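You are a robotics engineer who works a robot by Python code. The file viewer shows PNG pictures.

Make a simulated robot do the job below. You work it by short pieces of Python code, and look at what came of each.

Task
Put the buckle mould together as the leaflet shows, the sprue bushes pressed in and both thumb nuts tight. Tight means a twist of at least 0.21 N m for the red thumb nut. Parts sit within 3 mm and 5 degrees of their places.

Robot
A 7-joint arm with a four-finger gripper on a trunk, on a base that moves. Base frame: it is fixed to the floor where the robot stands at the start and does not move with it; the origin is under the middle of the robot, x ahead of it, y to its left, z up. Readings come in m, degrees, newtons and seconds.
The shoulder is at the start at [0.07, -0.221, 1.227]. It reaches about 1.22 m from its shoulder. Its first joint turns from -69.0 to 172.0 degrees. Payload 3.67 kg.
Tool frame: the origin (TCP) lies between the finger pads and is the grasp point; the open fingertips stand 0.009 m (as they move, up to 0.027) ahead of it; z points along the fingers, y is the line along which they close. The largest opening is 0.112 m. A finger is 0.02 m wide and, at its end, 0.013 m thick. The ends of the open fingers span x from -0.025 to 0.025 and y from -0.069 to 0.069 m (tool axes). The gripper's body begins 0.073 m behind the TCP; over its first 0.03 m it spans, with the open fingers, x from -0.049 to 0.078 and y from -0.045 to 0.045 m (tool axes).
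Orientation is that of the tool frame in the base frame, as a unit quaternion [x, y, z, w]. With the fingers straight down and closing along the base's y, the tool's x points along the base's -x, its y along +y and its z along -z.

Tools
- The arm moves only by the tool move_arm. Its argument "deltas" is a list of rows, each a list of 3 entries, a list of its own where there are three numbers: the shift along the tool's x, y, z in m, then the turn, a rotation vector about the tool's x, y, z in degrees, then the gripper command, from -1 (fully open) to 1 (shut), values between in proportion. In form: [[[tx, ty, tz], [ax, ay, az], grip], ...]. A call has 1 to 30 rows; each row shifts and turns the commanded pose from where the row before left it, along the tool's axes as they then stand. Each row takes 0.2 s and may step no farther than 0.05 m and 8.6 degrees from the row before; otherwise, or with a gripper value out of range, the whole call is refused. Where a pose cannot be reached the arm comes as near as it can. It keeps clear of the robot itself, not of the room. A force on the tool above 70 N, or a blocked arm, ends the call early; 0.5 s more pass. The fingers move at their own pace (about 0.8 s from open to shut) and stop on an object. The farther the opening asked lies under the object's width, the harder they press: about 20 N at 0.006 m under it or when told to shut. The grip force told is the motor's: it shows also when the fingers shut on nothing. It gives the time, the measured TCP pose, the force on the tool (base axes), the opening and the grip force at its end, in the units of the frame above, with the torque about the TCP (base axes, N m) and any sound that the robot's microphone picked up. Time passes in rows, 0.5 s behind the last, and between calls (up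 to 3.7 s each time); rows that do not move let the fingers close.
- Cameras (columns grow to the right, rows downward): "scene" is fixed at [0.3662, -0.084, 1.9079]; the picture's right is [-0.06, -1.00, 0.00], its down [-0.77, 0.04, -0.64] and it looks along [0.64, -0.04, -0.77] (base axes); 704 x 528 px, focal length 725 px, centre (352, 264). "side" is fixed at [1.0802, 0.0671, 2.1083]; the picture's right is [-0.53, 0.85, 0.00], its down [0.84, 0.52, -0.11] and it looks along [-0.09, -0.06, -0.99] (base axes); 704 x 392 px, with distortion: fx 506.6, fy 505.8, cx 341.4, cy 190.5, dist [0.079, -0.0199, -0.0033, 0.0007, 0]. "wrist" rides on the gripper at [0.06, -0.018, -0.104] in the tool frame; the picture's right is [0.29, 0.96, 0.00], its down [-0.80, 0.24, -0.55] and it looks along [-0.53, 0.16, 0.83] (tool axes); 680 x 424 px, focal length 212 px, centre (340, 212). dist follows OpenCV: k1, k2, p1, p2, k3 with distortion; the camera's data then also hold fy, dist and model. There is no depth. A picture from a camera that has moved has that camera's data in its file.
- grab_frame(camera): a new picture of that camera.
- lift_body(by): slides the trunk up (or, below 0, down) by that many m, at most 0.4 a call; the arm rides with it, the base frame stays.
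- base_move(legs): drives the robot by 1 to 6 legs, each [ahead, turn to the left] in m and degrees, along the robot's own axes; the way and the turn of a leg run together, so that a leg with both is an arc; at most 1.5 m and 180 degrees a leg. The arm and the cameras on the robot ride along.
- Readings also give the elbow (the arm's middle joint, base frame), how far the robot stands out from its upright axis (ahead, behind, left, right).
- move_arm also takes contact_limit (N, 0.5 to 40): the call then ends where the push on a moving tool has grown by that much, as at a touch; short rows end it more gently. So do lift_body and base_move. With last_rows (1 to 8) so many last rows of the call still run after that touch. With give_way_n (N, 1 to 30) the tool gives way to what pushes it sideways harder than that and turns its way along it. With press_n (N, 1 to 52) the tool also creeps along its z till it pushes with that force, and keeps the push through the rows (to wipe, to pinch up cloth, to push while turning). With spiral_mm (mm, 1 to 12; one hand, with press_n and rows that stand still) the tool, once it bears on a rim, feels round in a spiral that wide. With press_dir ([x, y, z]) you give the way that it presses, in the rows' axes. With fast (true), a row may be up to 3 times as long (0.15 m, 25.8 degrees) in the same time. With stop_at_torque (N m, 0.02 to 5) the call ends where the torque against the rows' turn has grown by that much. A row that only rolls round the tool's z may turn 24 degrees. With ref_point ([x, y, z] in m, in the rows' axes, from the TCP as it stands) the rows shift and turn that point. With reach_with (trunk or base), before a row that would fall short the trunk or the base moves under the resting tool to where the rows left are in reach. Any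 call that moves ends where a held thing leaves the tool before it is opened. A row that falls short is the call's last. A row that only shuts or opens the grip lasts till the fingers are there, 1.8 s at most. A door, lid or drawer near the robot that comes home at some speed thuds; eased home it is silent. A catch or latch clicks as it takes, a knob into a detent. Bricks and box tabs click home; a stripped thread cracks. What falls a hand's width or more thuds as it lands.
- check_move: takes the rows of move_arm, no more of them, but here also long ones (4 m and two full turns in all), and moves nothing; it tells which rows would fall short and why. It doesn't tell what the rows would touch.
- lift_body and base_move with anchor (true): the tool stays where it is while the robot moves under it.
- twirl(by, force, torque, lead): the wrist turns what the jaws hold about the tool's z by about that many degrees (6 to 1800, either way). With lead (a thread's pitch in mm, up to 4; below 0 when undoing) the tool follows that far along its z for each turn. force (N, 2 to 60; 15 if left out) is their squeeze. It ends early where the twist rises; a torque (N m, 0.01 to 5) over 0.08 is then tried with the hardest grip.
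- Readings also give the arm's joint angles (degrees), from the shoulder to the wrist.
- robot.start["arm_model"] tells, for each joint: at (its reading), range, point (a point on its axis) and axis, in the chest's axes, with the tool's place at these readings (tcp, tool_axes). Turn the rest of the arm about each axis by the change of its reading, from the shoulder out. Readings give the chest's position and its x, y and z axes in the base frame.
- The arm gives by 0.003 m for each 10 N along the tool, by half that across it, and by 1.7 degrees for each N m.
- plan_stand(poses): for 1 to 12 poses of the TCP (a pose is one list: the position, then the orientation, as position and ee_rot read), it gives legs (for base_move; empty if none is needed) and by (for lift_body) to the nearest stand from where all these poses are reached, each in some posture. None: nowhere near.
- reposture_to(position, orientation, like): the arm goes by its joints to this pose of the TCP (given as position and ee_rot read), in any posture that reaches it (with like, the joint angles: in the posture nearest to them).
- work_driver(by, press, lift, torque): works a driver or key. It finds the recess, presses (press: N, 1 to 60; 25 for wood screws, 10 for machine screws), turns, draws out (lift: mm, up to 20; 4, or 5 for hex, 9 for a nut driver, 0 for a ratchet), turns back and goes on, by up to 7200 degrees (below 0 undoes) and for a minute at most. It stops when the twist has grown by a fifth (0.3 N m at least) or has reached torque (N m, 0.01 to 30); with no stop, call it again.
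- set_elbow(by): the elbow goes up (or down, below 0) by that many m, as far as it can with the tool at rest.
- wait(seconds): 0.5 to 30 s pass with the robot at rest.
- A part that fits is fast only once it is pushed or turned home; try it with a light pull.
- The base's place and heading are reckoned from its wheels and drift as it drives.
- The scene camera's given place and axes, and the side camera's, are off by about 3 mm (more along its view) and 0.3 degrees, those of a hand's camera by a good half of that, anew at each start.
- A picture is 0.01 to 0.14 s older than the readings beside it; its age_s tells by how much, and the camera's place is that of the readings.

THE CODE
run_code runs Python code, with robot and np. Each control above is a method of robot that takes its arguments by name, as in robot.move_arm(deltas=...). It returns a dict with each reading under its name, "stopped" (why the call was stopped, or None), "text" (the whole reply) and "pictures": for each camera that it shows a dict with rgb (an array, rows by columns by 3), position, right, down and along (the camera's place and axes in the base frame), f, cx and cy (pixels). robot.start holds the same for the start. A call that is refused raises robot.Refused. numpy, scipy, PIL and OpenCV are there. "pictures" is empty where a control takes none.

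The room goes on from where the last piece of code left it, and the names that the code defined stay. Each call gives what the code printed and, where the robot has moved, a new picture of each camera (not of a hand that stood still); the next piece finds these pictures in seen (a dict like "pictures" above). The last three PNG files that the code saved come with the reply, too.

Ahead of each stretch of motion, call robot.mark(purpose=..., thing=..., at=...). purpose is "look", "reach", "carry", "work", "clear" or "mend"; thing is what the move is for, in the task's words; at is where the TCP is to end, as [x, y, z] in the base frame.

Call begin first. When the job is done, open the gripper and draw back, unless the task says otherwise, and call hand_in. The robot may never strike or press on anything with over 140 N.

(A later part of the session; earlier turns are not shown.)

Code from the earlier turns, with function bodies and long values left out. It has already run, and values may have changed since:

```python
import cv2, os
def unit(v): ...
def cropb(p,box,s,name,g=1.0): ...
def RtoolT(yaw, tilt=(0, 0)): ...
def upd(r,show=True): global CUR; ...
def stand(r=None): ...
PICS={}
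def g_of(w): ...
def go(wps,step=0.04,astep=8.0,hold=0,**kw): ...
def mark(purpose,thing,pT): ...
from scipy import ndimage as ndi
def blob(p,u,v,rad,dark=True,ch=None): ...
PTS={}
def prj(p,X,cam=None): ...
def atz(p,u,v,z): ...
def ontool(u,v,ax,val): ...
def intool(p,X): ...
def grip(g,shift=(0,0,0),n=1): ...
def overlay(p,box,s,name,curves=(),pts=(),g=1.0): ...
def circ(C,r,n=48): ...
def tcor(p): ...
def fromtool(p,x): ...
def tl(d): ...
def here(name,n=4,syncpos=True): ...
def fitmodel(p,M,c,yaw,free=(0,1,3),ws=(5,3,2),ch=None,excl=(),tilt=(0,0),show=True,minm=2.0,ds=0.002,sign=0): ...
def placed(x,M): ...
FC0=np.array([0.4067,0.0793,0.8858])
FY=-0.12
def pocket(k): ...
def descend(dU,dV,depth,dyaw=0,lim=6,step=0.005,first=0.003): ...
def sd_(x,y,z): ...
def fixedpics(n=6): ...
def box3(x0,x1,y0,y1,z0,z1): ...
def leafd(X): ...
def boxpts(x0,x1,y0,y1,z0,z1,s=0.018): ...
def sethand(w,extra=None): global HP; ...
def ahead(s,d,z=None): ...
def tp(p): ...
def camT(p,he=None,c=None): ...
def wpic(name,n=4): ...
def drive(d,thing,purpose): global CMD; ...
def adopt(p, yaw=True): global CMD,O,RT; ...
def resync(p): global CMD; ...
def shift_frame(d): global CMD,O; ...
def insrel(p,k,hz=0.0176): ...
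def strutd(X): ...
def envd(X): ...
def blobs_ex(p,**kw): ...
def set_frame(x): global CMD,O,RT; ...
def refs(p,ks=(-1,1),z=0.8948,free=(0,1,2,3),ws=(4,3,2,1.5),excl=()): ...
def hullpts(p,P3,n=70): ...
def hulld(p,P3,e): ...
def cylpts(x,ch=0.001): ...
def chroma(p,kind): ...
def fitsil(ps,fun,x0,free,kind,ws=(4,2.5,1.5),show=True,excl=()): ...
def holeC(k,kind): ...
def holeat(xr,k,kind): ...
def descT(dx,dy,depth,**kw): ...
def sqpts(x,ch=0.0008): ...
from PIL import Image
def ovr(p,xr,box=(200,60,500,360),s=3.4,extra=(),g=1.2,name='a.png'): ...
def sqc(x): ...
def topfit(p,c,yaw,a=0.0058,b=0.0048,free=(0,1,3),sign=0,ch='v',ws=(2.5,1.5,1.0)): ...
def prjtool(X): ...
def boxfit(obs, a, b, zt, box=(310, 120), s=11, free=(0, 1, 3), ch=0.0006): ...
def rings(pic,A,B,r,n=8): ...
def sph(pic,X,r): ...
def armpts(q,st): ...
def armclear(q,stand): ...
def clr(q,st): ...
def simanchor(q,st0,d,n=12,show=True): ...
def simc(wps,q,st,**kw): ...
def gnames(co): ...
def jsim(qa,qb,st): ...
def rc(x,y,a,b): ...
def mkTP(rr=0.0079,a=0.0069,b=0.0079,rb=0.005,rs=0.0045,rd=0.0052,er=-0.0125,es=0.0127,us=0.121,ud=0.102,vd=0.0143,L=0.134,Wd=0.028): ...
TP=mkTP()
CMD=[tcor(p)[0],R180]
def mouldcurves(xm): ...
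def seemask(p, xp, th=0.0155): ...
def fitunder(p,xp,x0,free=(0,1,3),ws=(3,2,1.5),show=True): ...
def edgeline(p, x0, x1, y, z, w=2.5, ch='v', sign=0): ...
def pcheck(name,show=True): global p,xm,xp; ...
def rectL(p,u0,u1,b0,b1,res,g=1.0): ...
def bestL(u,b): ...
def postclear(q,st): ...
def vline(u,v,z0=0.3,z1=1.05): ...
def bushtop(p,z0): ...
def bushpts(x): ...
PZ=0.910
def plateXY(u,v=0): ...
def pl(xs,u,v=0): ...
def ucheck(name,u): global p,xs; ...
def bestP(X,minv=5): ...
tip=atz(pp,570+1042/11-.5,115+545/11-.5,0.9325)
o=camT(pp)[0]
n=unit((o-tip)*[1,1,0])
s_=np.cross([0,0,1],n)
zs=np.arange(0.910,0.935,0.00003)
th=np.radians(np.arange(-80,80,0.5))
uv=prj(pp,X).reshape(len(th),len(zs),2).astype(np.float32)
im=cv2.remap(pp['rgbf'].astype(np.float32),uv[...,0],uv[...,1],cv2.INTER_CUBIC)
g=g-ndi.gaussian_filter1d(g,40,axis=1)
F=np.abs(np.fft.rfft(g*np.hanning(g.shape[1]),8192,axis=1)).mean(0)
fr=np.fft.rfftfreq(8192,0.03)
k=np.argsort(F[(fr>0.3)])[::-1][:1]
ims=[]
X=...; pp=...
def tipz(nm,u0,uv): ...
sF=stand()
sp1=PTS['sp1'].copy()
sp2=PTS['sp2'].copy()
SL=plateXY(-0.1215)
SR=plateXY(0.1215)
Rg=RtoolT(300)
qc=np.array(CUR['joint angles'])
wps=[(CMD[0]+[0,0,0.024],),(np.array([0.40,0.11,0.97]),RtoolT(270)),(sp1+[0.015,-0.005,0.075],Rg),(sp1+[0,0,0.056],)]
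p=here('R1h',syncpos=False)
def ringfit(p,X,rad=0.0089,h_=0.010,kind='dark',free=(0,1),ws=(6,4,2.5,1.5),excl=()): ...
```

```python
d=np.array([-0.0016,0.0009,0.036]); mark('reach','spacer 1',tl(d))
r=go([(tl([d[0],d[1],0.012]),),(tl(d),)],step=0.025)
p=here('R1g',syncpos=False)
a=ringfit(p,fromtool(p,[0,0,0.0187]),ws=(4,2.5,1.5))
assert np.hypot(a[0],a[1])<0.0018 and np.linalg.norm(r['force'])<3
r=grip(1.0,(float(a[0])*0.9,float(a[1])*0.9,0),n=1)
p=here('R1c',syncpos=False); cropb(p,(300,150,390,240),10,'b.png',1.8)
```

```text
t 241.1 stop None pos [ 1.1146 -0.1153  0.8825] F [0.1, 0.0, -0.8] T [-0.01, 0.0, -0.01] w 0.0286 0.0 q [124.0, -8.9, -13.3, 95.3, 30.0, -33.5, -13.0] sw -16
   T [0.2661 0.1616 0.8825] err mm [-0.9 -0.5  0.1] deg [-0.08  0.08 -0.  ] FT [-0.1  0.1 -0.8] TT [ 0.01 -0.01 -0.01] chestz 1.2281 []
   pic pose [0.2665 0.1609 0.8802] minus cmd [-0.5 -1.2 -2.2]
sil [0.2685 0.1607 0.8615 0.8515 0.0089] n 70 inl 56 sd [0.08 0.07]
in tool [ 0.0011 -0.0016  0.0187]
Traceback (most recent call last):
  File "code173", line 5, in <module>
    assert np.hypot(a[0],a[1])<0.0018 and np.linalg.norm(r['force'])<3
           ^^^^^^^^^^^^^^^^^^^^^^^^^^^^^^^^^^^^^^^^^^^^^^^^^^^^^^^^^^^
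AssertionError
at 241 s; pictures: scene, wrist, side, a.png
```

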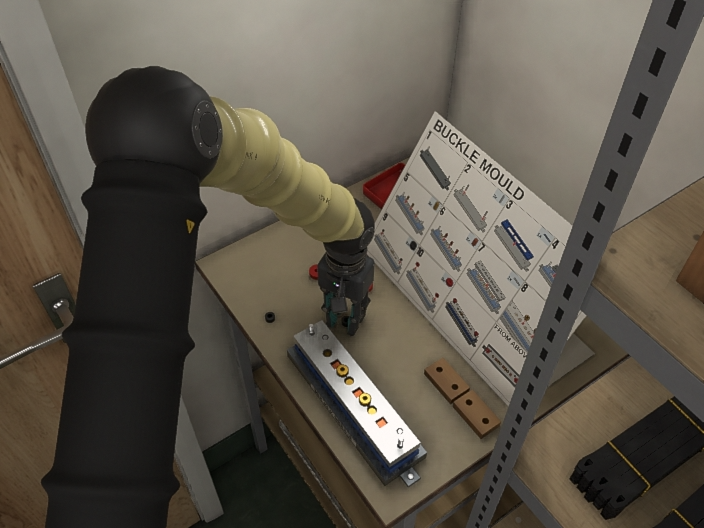

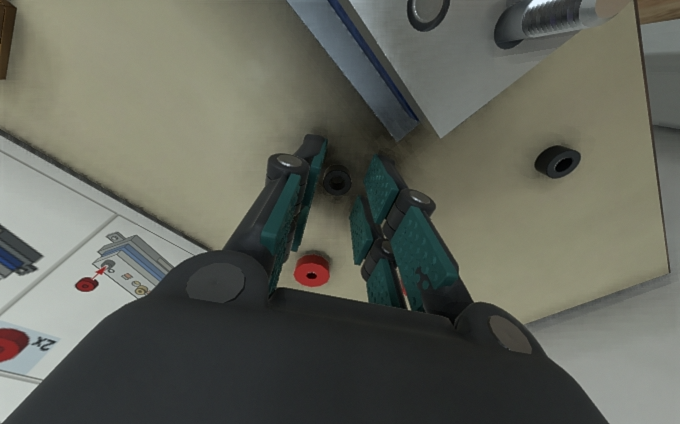

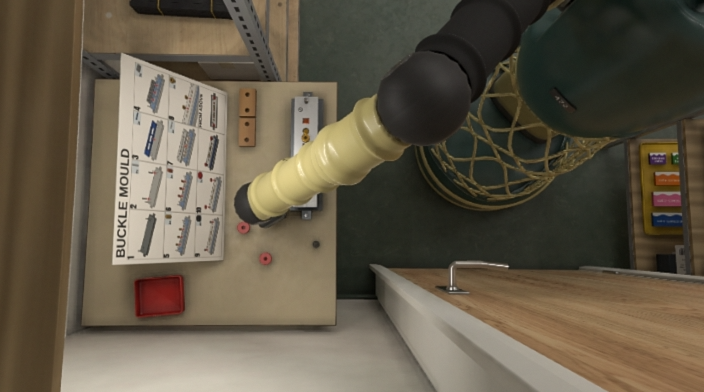

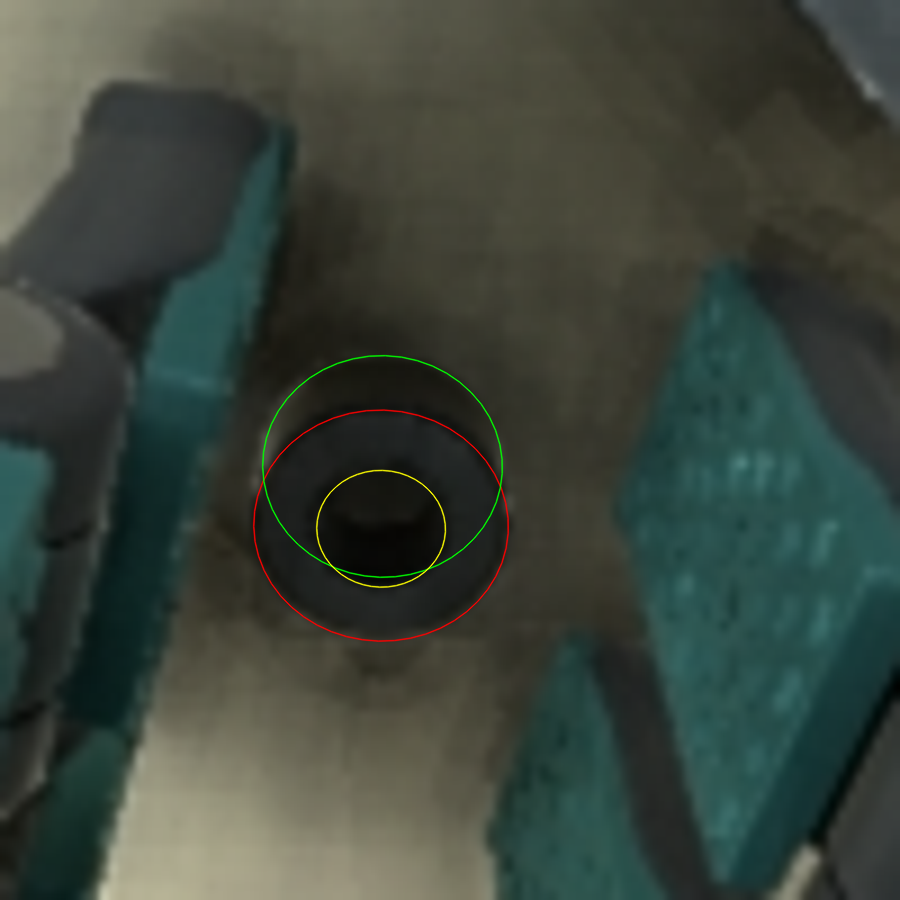

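```python
xs=fitmodel(p,TP,np.array([FC0[0],FC0[1],PZ]),FY,free=(0,1,2),ws=(8,5,3,2,1.5),ch=None,ds=0.001)
ztop=intool(p,[tcor(p)[0][0],tcor(p)[0][1],xs[2]-0.048])[2]; print(ztop)
a=ringfit(p,fromtool(p,[0.001,-0.0016,ztop]),ws=(2.5,1.5))
dz=float(np.clip(ztop-0.0187,-0.001,0.0015))
r=grip(1.0,(float(a[0])*0.8,float(a[1])*0.8,dz),n=1)
p=here('R1c',syncpos=False); cropb(p,(300,150,390,240),10,'b.png',2.2)
```

```text
fit [0.407  0.079  0.9092] yaw -0.12 tilt [0. 0.] inl 125/156 rms 0.21 sd [0.05 0.03 0.11]
0.01906695402691843
sil [0.2683 0.1609 0.8612 0.8512 0.0089] n 70 inl 56 sd [0.07 0.07]
in tool [ 0.0009 -0.0016  0.0191]
t 241.5 stop None pos [ 1.1128 -0.1161  0.88  ] F [-0.2, 0.2, -0.8] T [-0.03, 0.03, -0.02] w 0.0141 19.8 q [124.0, -8.7, -13.3, 95.4, 30.0, -33.4, -13.2] sw -16
   T [0.268  0.1613 0.88  ] err mm [-0.4 -0.8 -2.1] deg [-0.08  0.08 -0.  ] FT [ 0.1 -0.3 -0.8] TT [ 0.01 -0.04 -0.02] chestz 1.2281 []
   pic pose [0.2676 0.1611 0.8809] minus cmd [-0.8 -1.  -1.2]
at 242 s; pictures: scene, wrist, side, a.png, b.png
```

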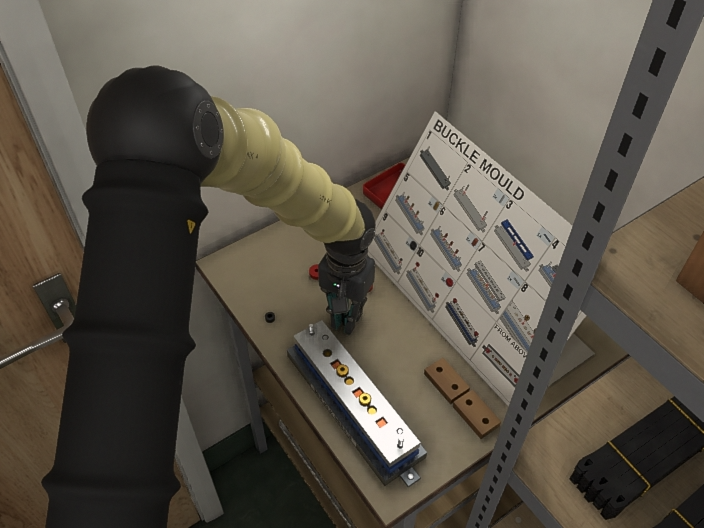

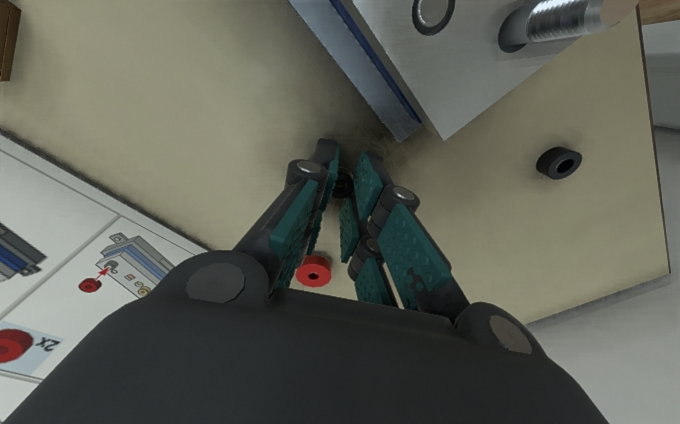

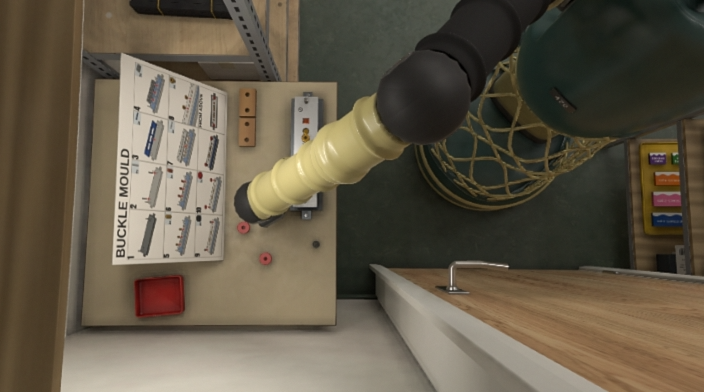

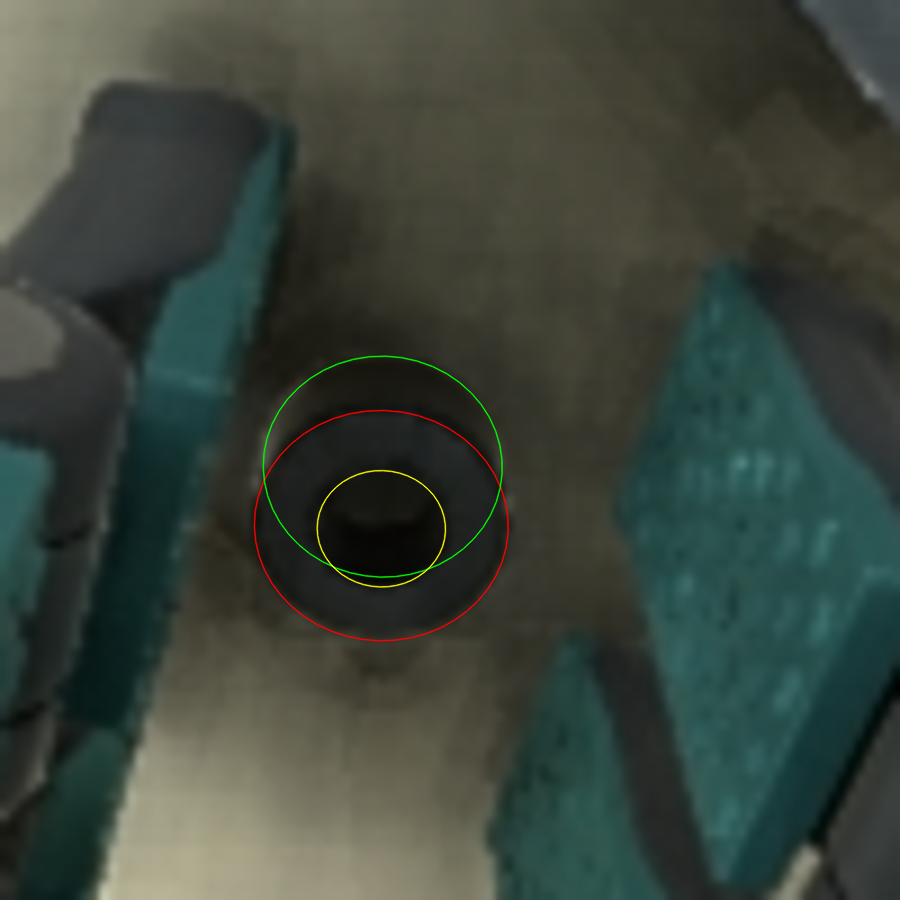

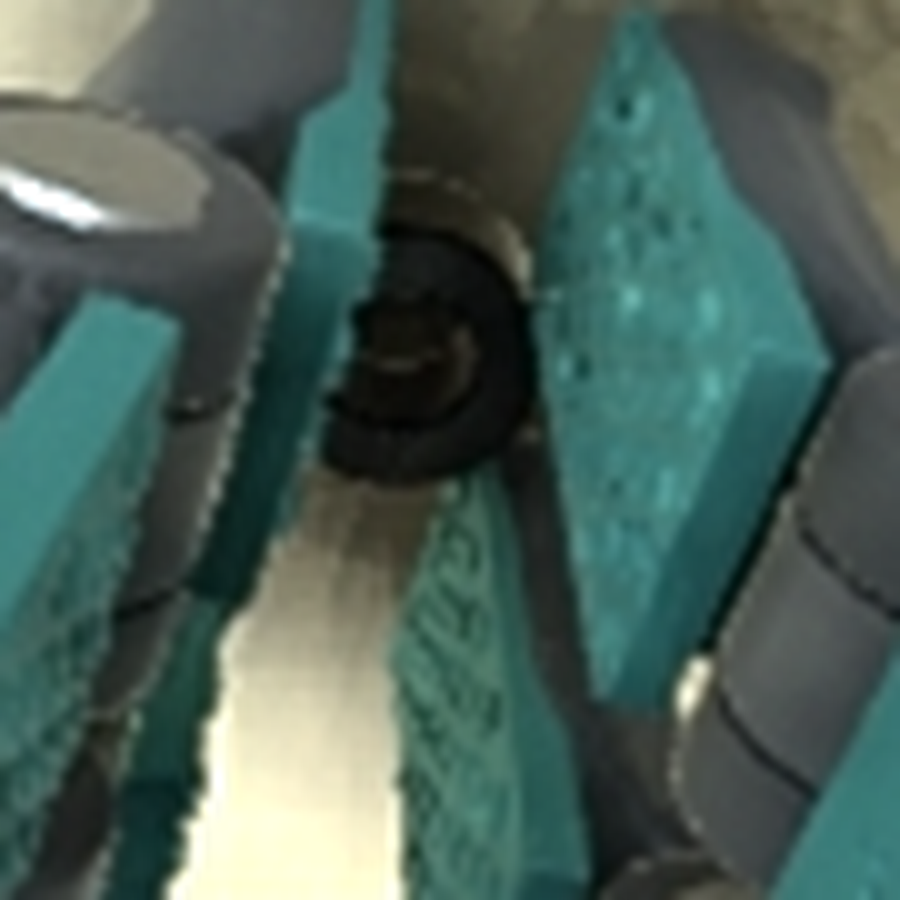

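```python
t1=SR+[0,0,0.0237+0.0287+0.006]; Rp=RtoolT(285)
wps=[(CMD[0]+[0,0,0.04],),(CMD[0]+[0.04,-0.003,0.08],),(np.array([0.44,0.125,0.98]),Rp),(t1+[-0.015,0.008,0.008],),(t1,)]
simc(wps,np.array(CUR['joint angles']),stand())
mark('carry','spacer 1',t1)
r=go(wps)
def scheck(name,u,z=0.0237):
    global p,xs
    p=here(name,syncpos=False)
    xs=fitmodel(p,TP,np.array([FC0[0],FC0[1],PZ]),FY,free=(0,1,2,3),ws=(6,4,3,2,1.5),ch=None,ds=0.001)
    B=pl(xs,u); h=intool(p,B); print('stud foot',h.round(4),'tip',intool(p,B+[0,0,z]).round(4))
    overlay(p,(295,120,395,220),9,'b.png',[circ(B,0.0045),circ(B+[0,0,z],0.003)],g=1.6); overlay(p,(100,40,600,340),2.6,'a.png',placed(xs,TP),g=1.0); return h
h=scheck('R1p',0.1215)
```

```text
path n=10 {'rw': 428, 'rack': 71, 'leaf': 160, 'shelf': 237} hand 61 rack lim 14 sw -10 [144.   3. -22. 128.  31. -21. -21.]
t 244.1 stop None pos [ 0.8495 -0.1872  0.9664] F [-0.7, -0.2, -1.0] T [0.02, -0.02, 0.0] w 0.0141 19.8 q [144.0, 2.5, -21.7, 127.5, 32.1, -20.6, -21.9] sw -11
   T [0.528  0.0788 0.9664] err mm [-0.2 -0.2 -2. ] deg [-0.07  0.09  0.2 ] FT [ 0.7 -0.2 -1. ] TT [-0.01  0.03  0.  ] chestz 1.2277 []
   pic pose [0.5291 0.0781 0.9677] minus cmd [ 0.9 -0.9 -0.7]
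fit [0.4093 0.0799 0.9102] yaw -0.04 tilt [0. 0.] inl 803/1081 rms 0.23 sd [0.09 0.03 0.08 0.28]
stud foot [-0.0012 -0.0022  0.0575] tip [-0.0012 -0.0021  0.0338]
at 244 s; pictures: scene, wrist, side, b.png, a.png
```

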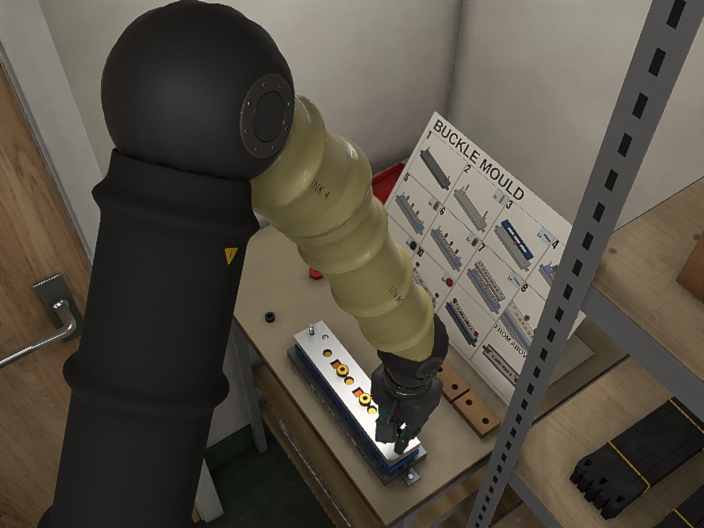

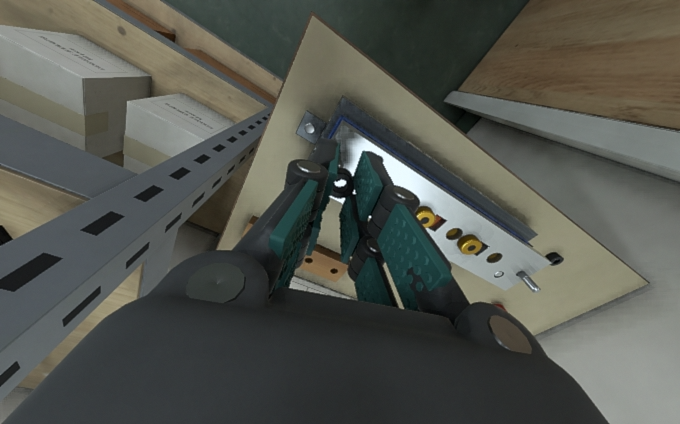

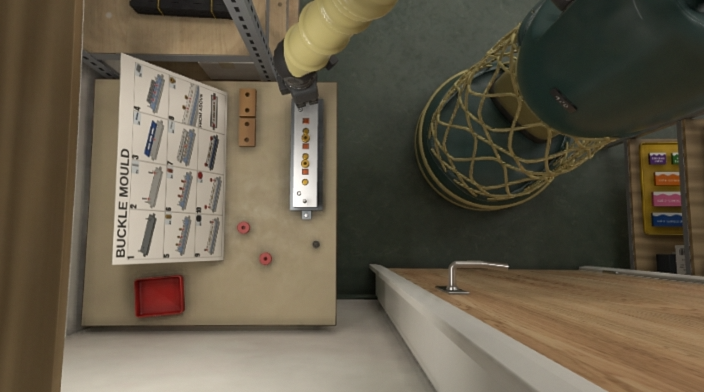

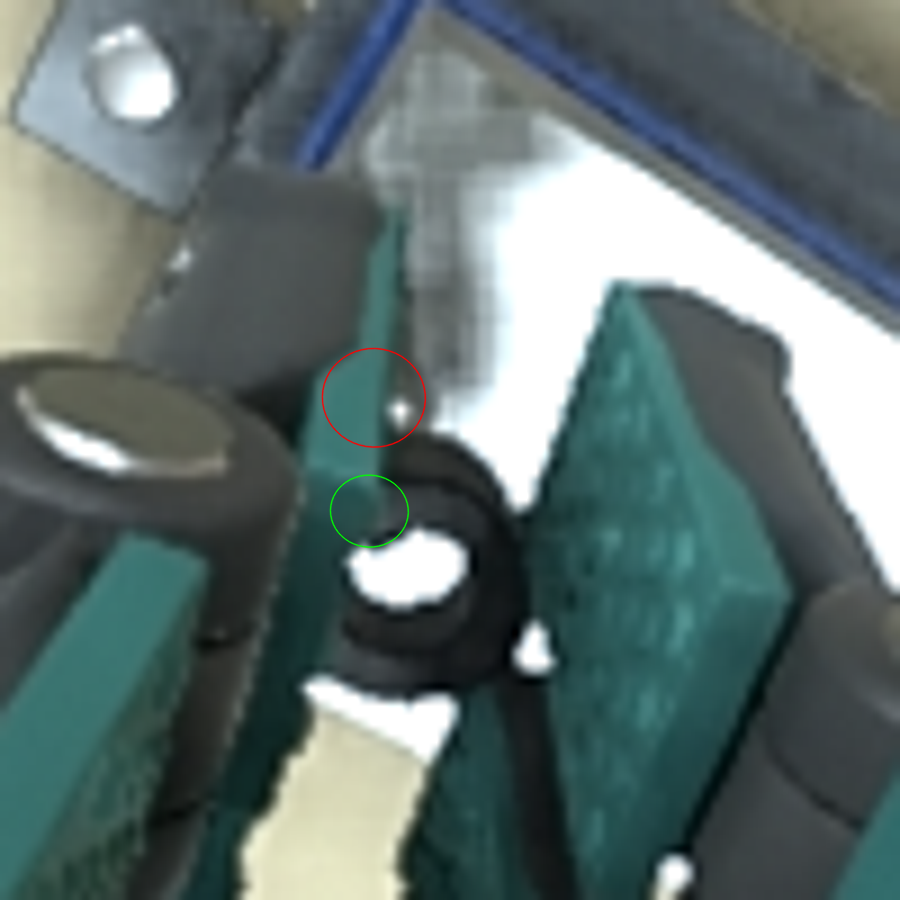

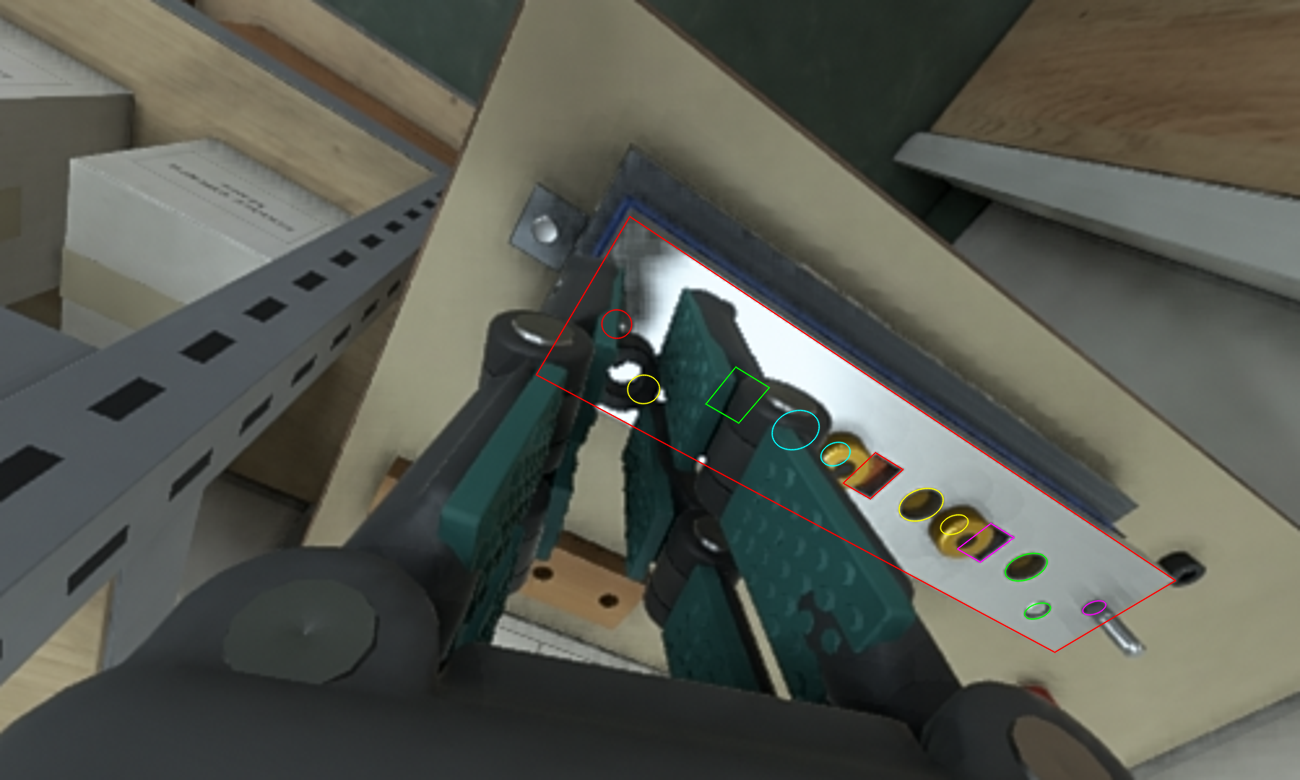

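```python
r=descT(-0.0009,-0.0021,0.0305,lim=4,first=0.001,step=0.004)
h=scheck('R1i',0.1215)
```

```text
t 246.1 stop stopped in row 7: the force on the tool changed by as much as was asked; the commanded pose now lies on the row's line, as far along as the tool got pos [ 0.8494 -0.1898  0.9506] F [2.1, 1.8, 0.4] T [0.06, -0.04, 0.02] w 0.0141 19.9 q [142.4, 4.2, -21.1, 127.2, 32.1, -18.6, -22.3] sw -10
   T [0.5295 0.081  0.9506] err mm [-0.5  0.5 12.7] deg [-0.14  0.19  0.09] FT [-2.7 -0.4  0.4] TT [-0.03  0.07  0.02] chestz 1.2277 []
   went down 15.8 mm
   pic pose [0.5291 0.0798 0.9504] minus cmd [-0.9 -0.6 -2.2]
fit [0.4065 0.079  0.9104] yaw -0.06 tilt [0. 0.] inl 837/1101 rms 0.23 sd [0.08 0.02 0.06 0.25]
stud foot [0.0006 0.0011 0.0399] tip [0.0006 0.0012 0.0162]
at 246 s; pictures: scene, wrist, side, b.png, a.png
```

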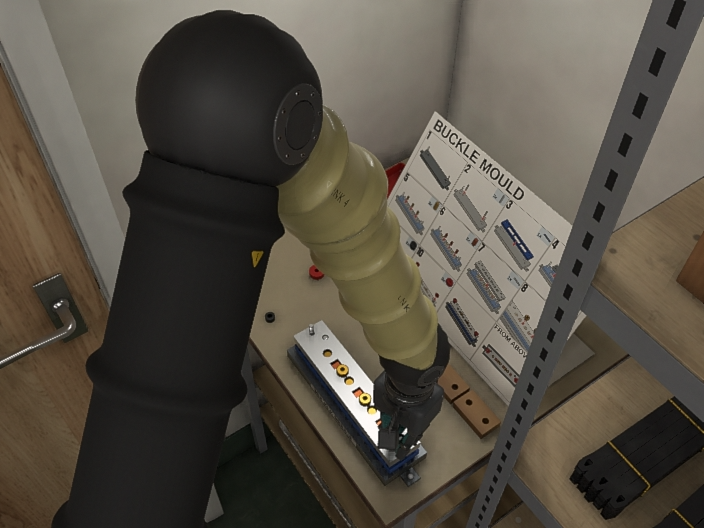

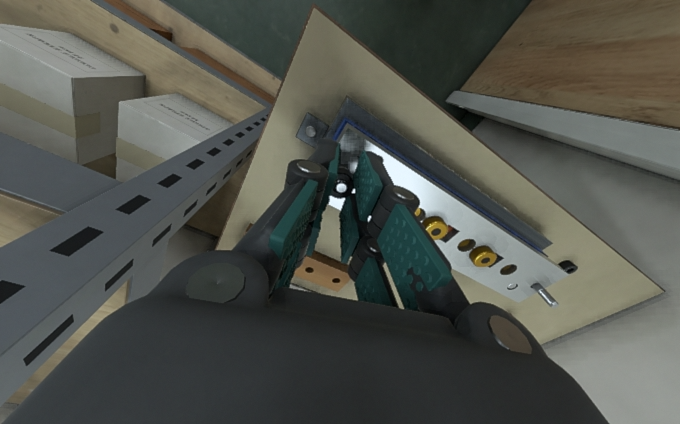

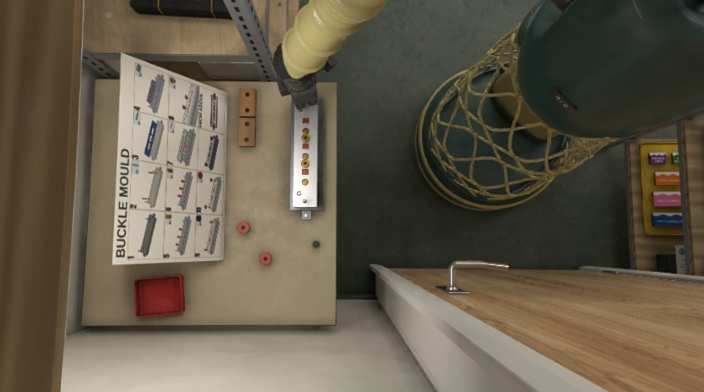

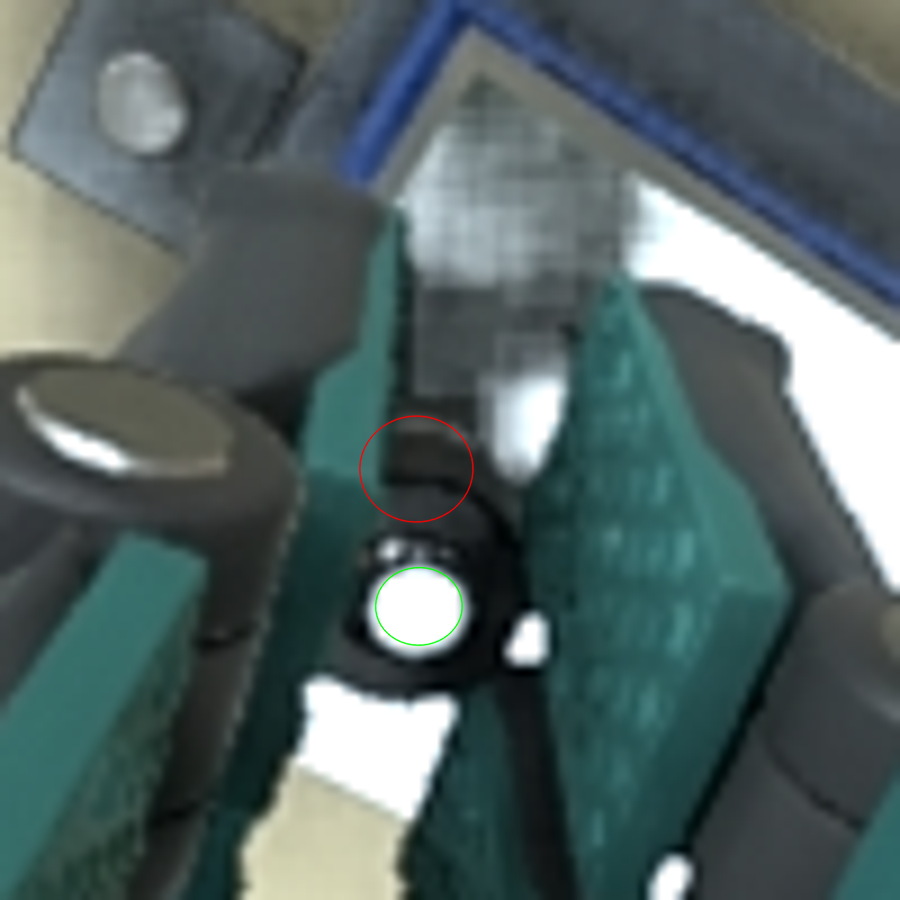

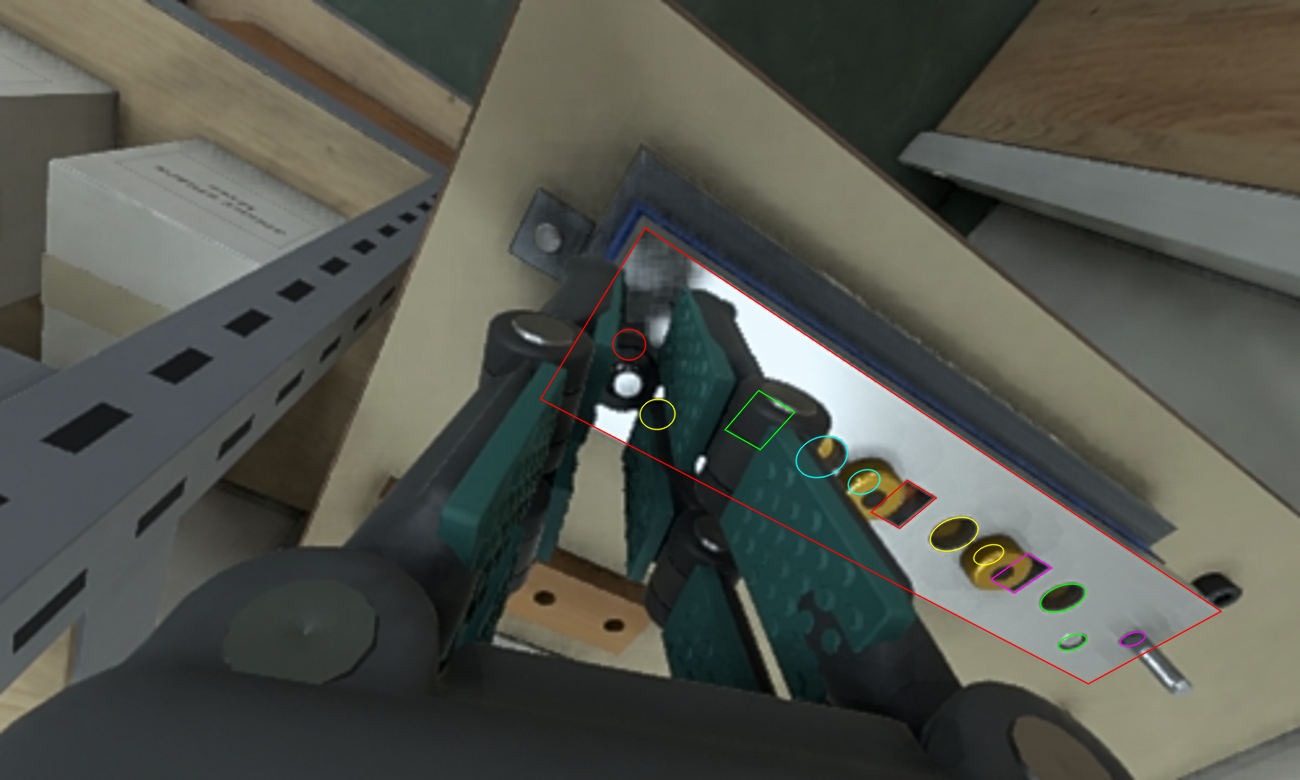

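```python
r=descT(0.0006,0.0011,0.0125,lim=5,first=0.0,step=0.004)
h=scheck('R1j',0.1215)
```

```text
t 247.3 stop stopped in row 3: the force on the tool changed by as much as was asked; the commanded pose now lies on the row's line, as far along as the tool got pos [ 0.8506 -0.189   0.9489] F [0.3, -0.9, 0.3] T [-0.01, -0.04, 0.0] w 0.0141 19.5 q [142.3, 4.2, -20.8, 127.4, 32.1, -18.0, -22.1] sw -9
   T [0.5281 0.0809 0.9489] err mm [-1.   1.3  8.8] deg [0.28 0.2  0.2 ] FT [0.2 0.9 0.3] TT [0.03 0.03 0.  ] chestz 1.2286 []
   went down 1.7 mm
   pic pose [0.5286 0.0786 0.948 ] minus cmd [-0.4 -1.  -2.9]
fit [0.4068 0.079  0.9092] yaw -0.14 tilt [0. 0.] inl 871/1110 rms 0.22 sd [0.07 0.02 0.06 0.25]
stud foot [-0.      0.0002  0.0388] tip [-0.0001  0.0002  0.0151]
at 247 s; pictures: scene, wrist, side, b.png, a.png
```

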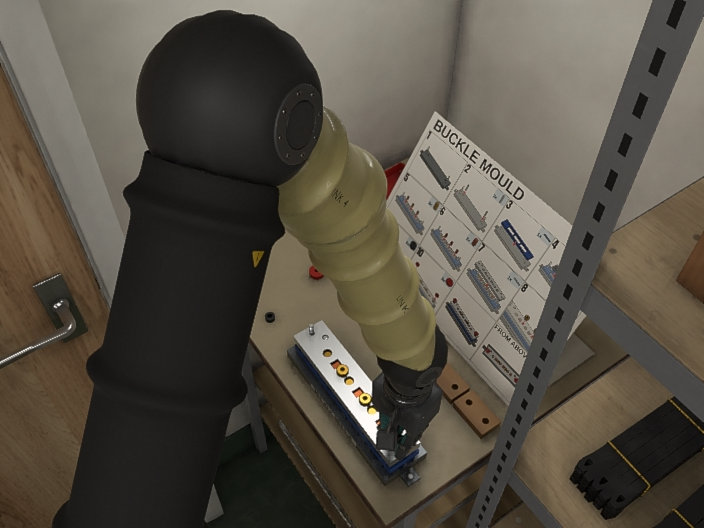

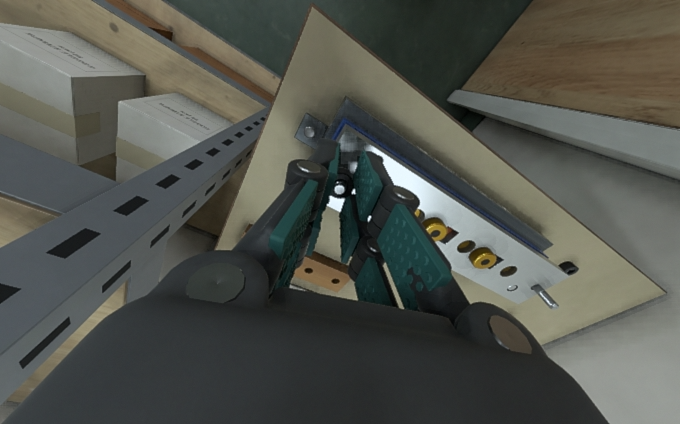

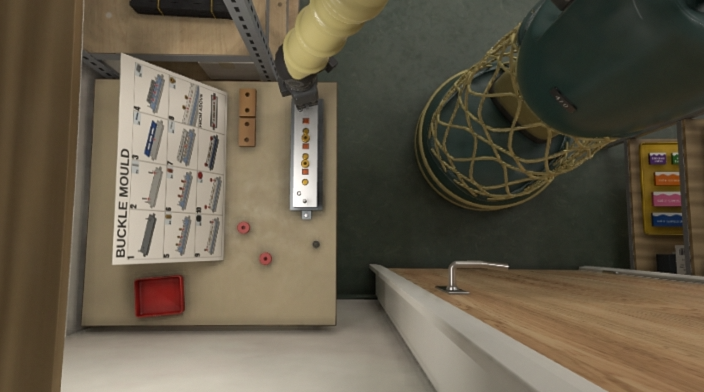

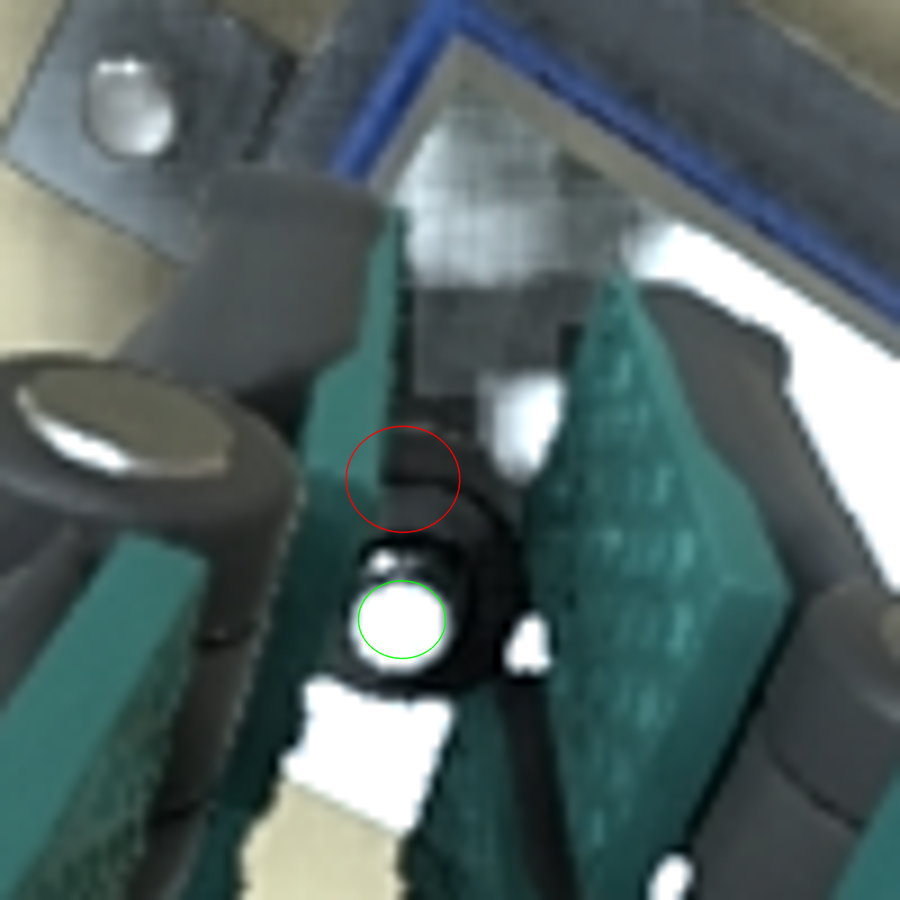

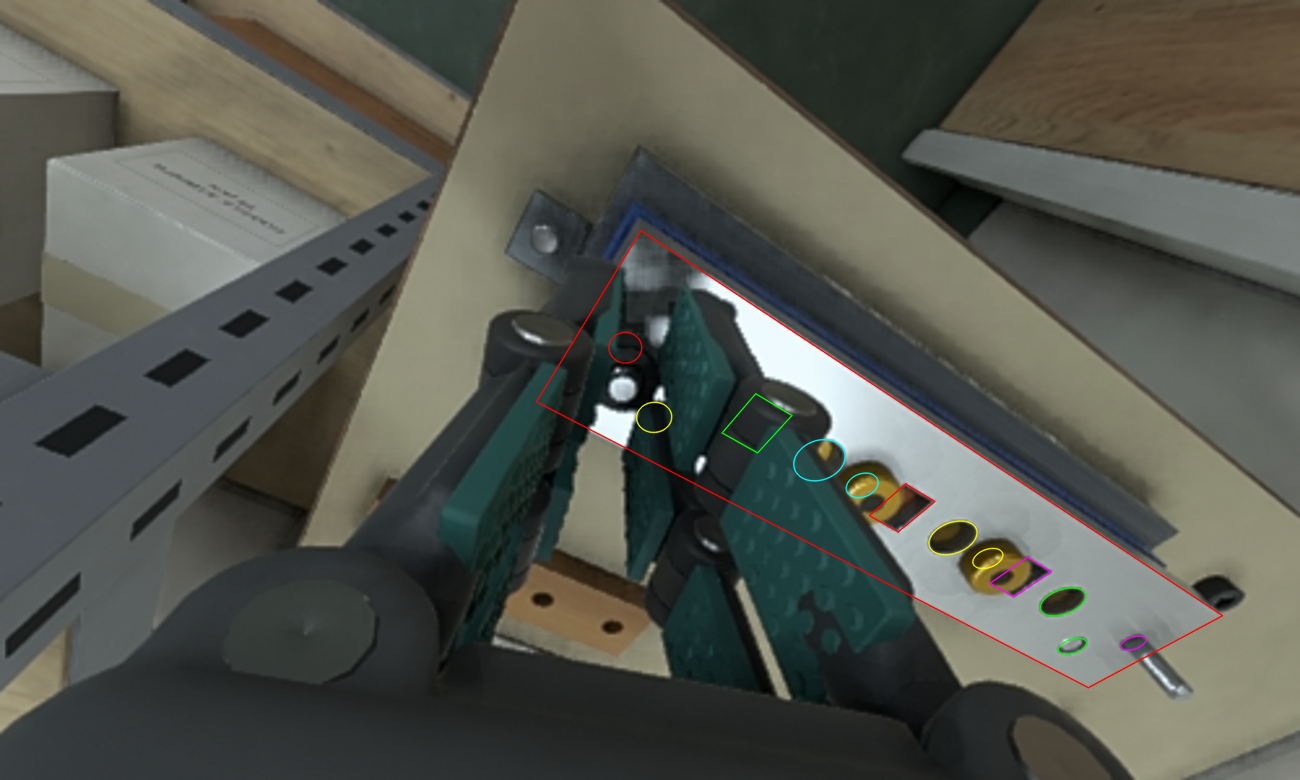

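```python
_,u,v=blob(p,339.2,189.0,8,dark=False,ch=[1,1,1]); print('tip',ontool(u,v,2,0.0151).round(4))
q=PICS['R1p']
for nm in ('R1p','R1j'):
    q=PICS[nm]; X=fromtool(q,[0,0.0003,0.0187]); M_=[circ([0,0,0],0.0087)[a_:b_] for a_,b_ in ((0,49),)]
    overlay(q,(318,160,362,205),20,nm+'.png',[circ(X,0.0089),circ(X,0.0045),circ(fromtool(q,[0,0.0003,0.0287]),0.0045),circ(fromtool(q,[0,0.0003,0.0287]),0.0089)],g=2.5)
```

```text
tip [-0.0006  0.0002  0.0151]
at 247 s; pictures: R1p.png, R1j.png
```

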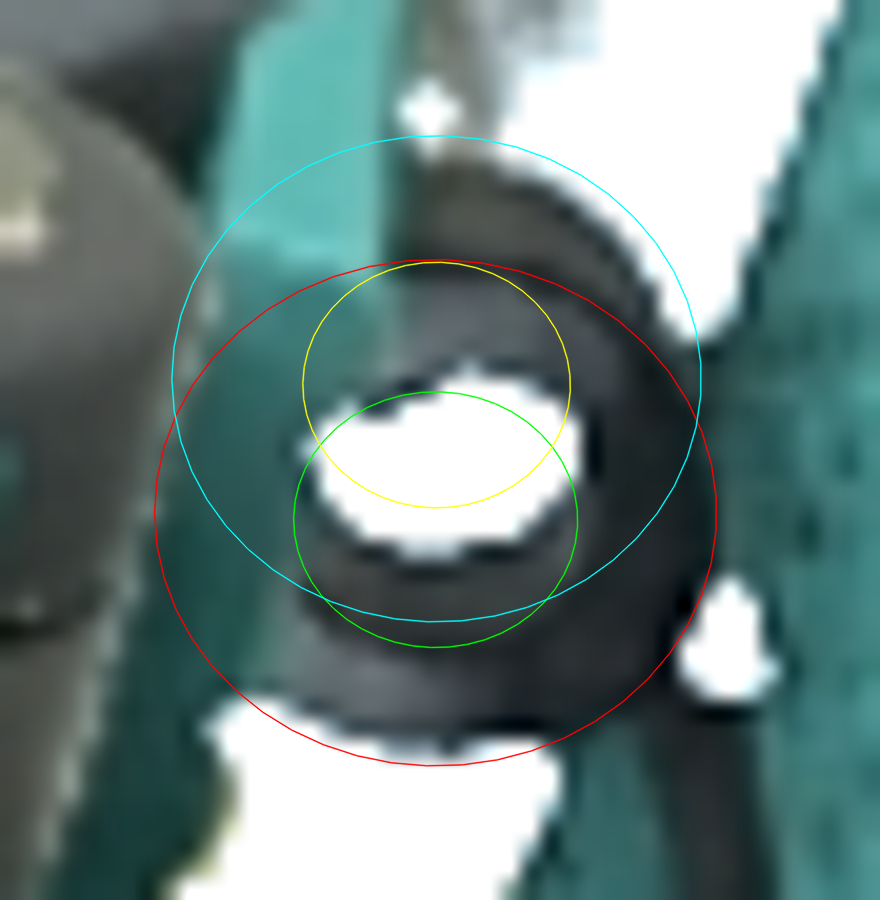

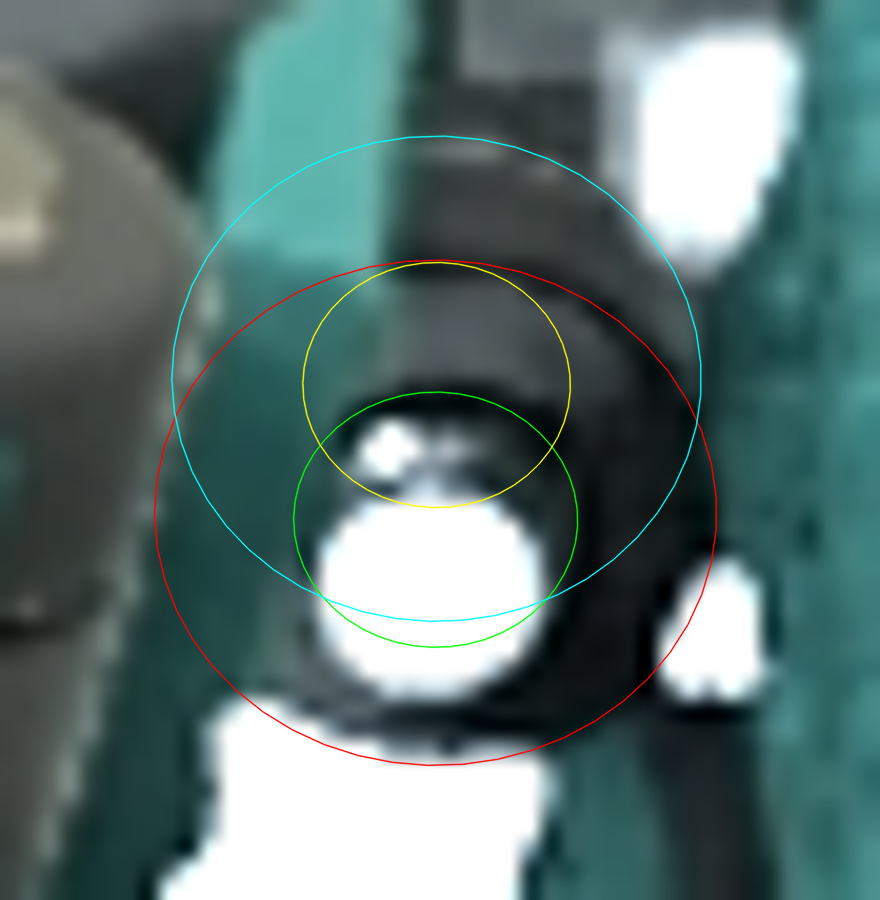

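```python
r=descT(-0.0007,-0.0001,0.0115,lim=6,first=0.0,step=0.004)
h=scheck('R1k',0.1215)
```

```text
t 248.7 stop None pos [ 0.8508 -0.1901  0.9373] F [-1.9, 0.3, 3.2] T [0.02, 0.07, 0.03] w 0.0141 19.5 q [141.0, 4.7, -20.5, 126.9, 32.1, -17.5, -22.1] sw -9
   T [0.5285 0.082  0.9373] err mm [-0.5  1.7 -2.1] deg [-0.09 -0.07  0.2 ] FT [ 1.4 -1.3  3.2] TT [-0.05 -0.05  0.03] chestz 1.2287 []
   went down 11.6 mm
   pic pose [0.5294 0.0797 0.938 ] minus cmd [ 0.4 -0.6 -1.4]
fit [0.4066 0.0797 0.909 ] yaw -0.05 tilt [0. 0.] inl 841/1101 rms 0.25 sd [0.09 0.03 0.06 0.28]
stud foot [-0.0004  0.0014  0.029 ] tip [-0.0003  0.0013  0.0053]
at 249 s; pictures: scene, wrist, side, b.png, a.png
```

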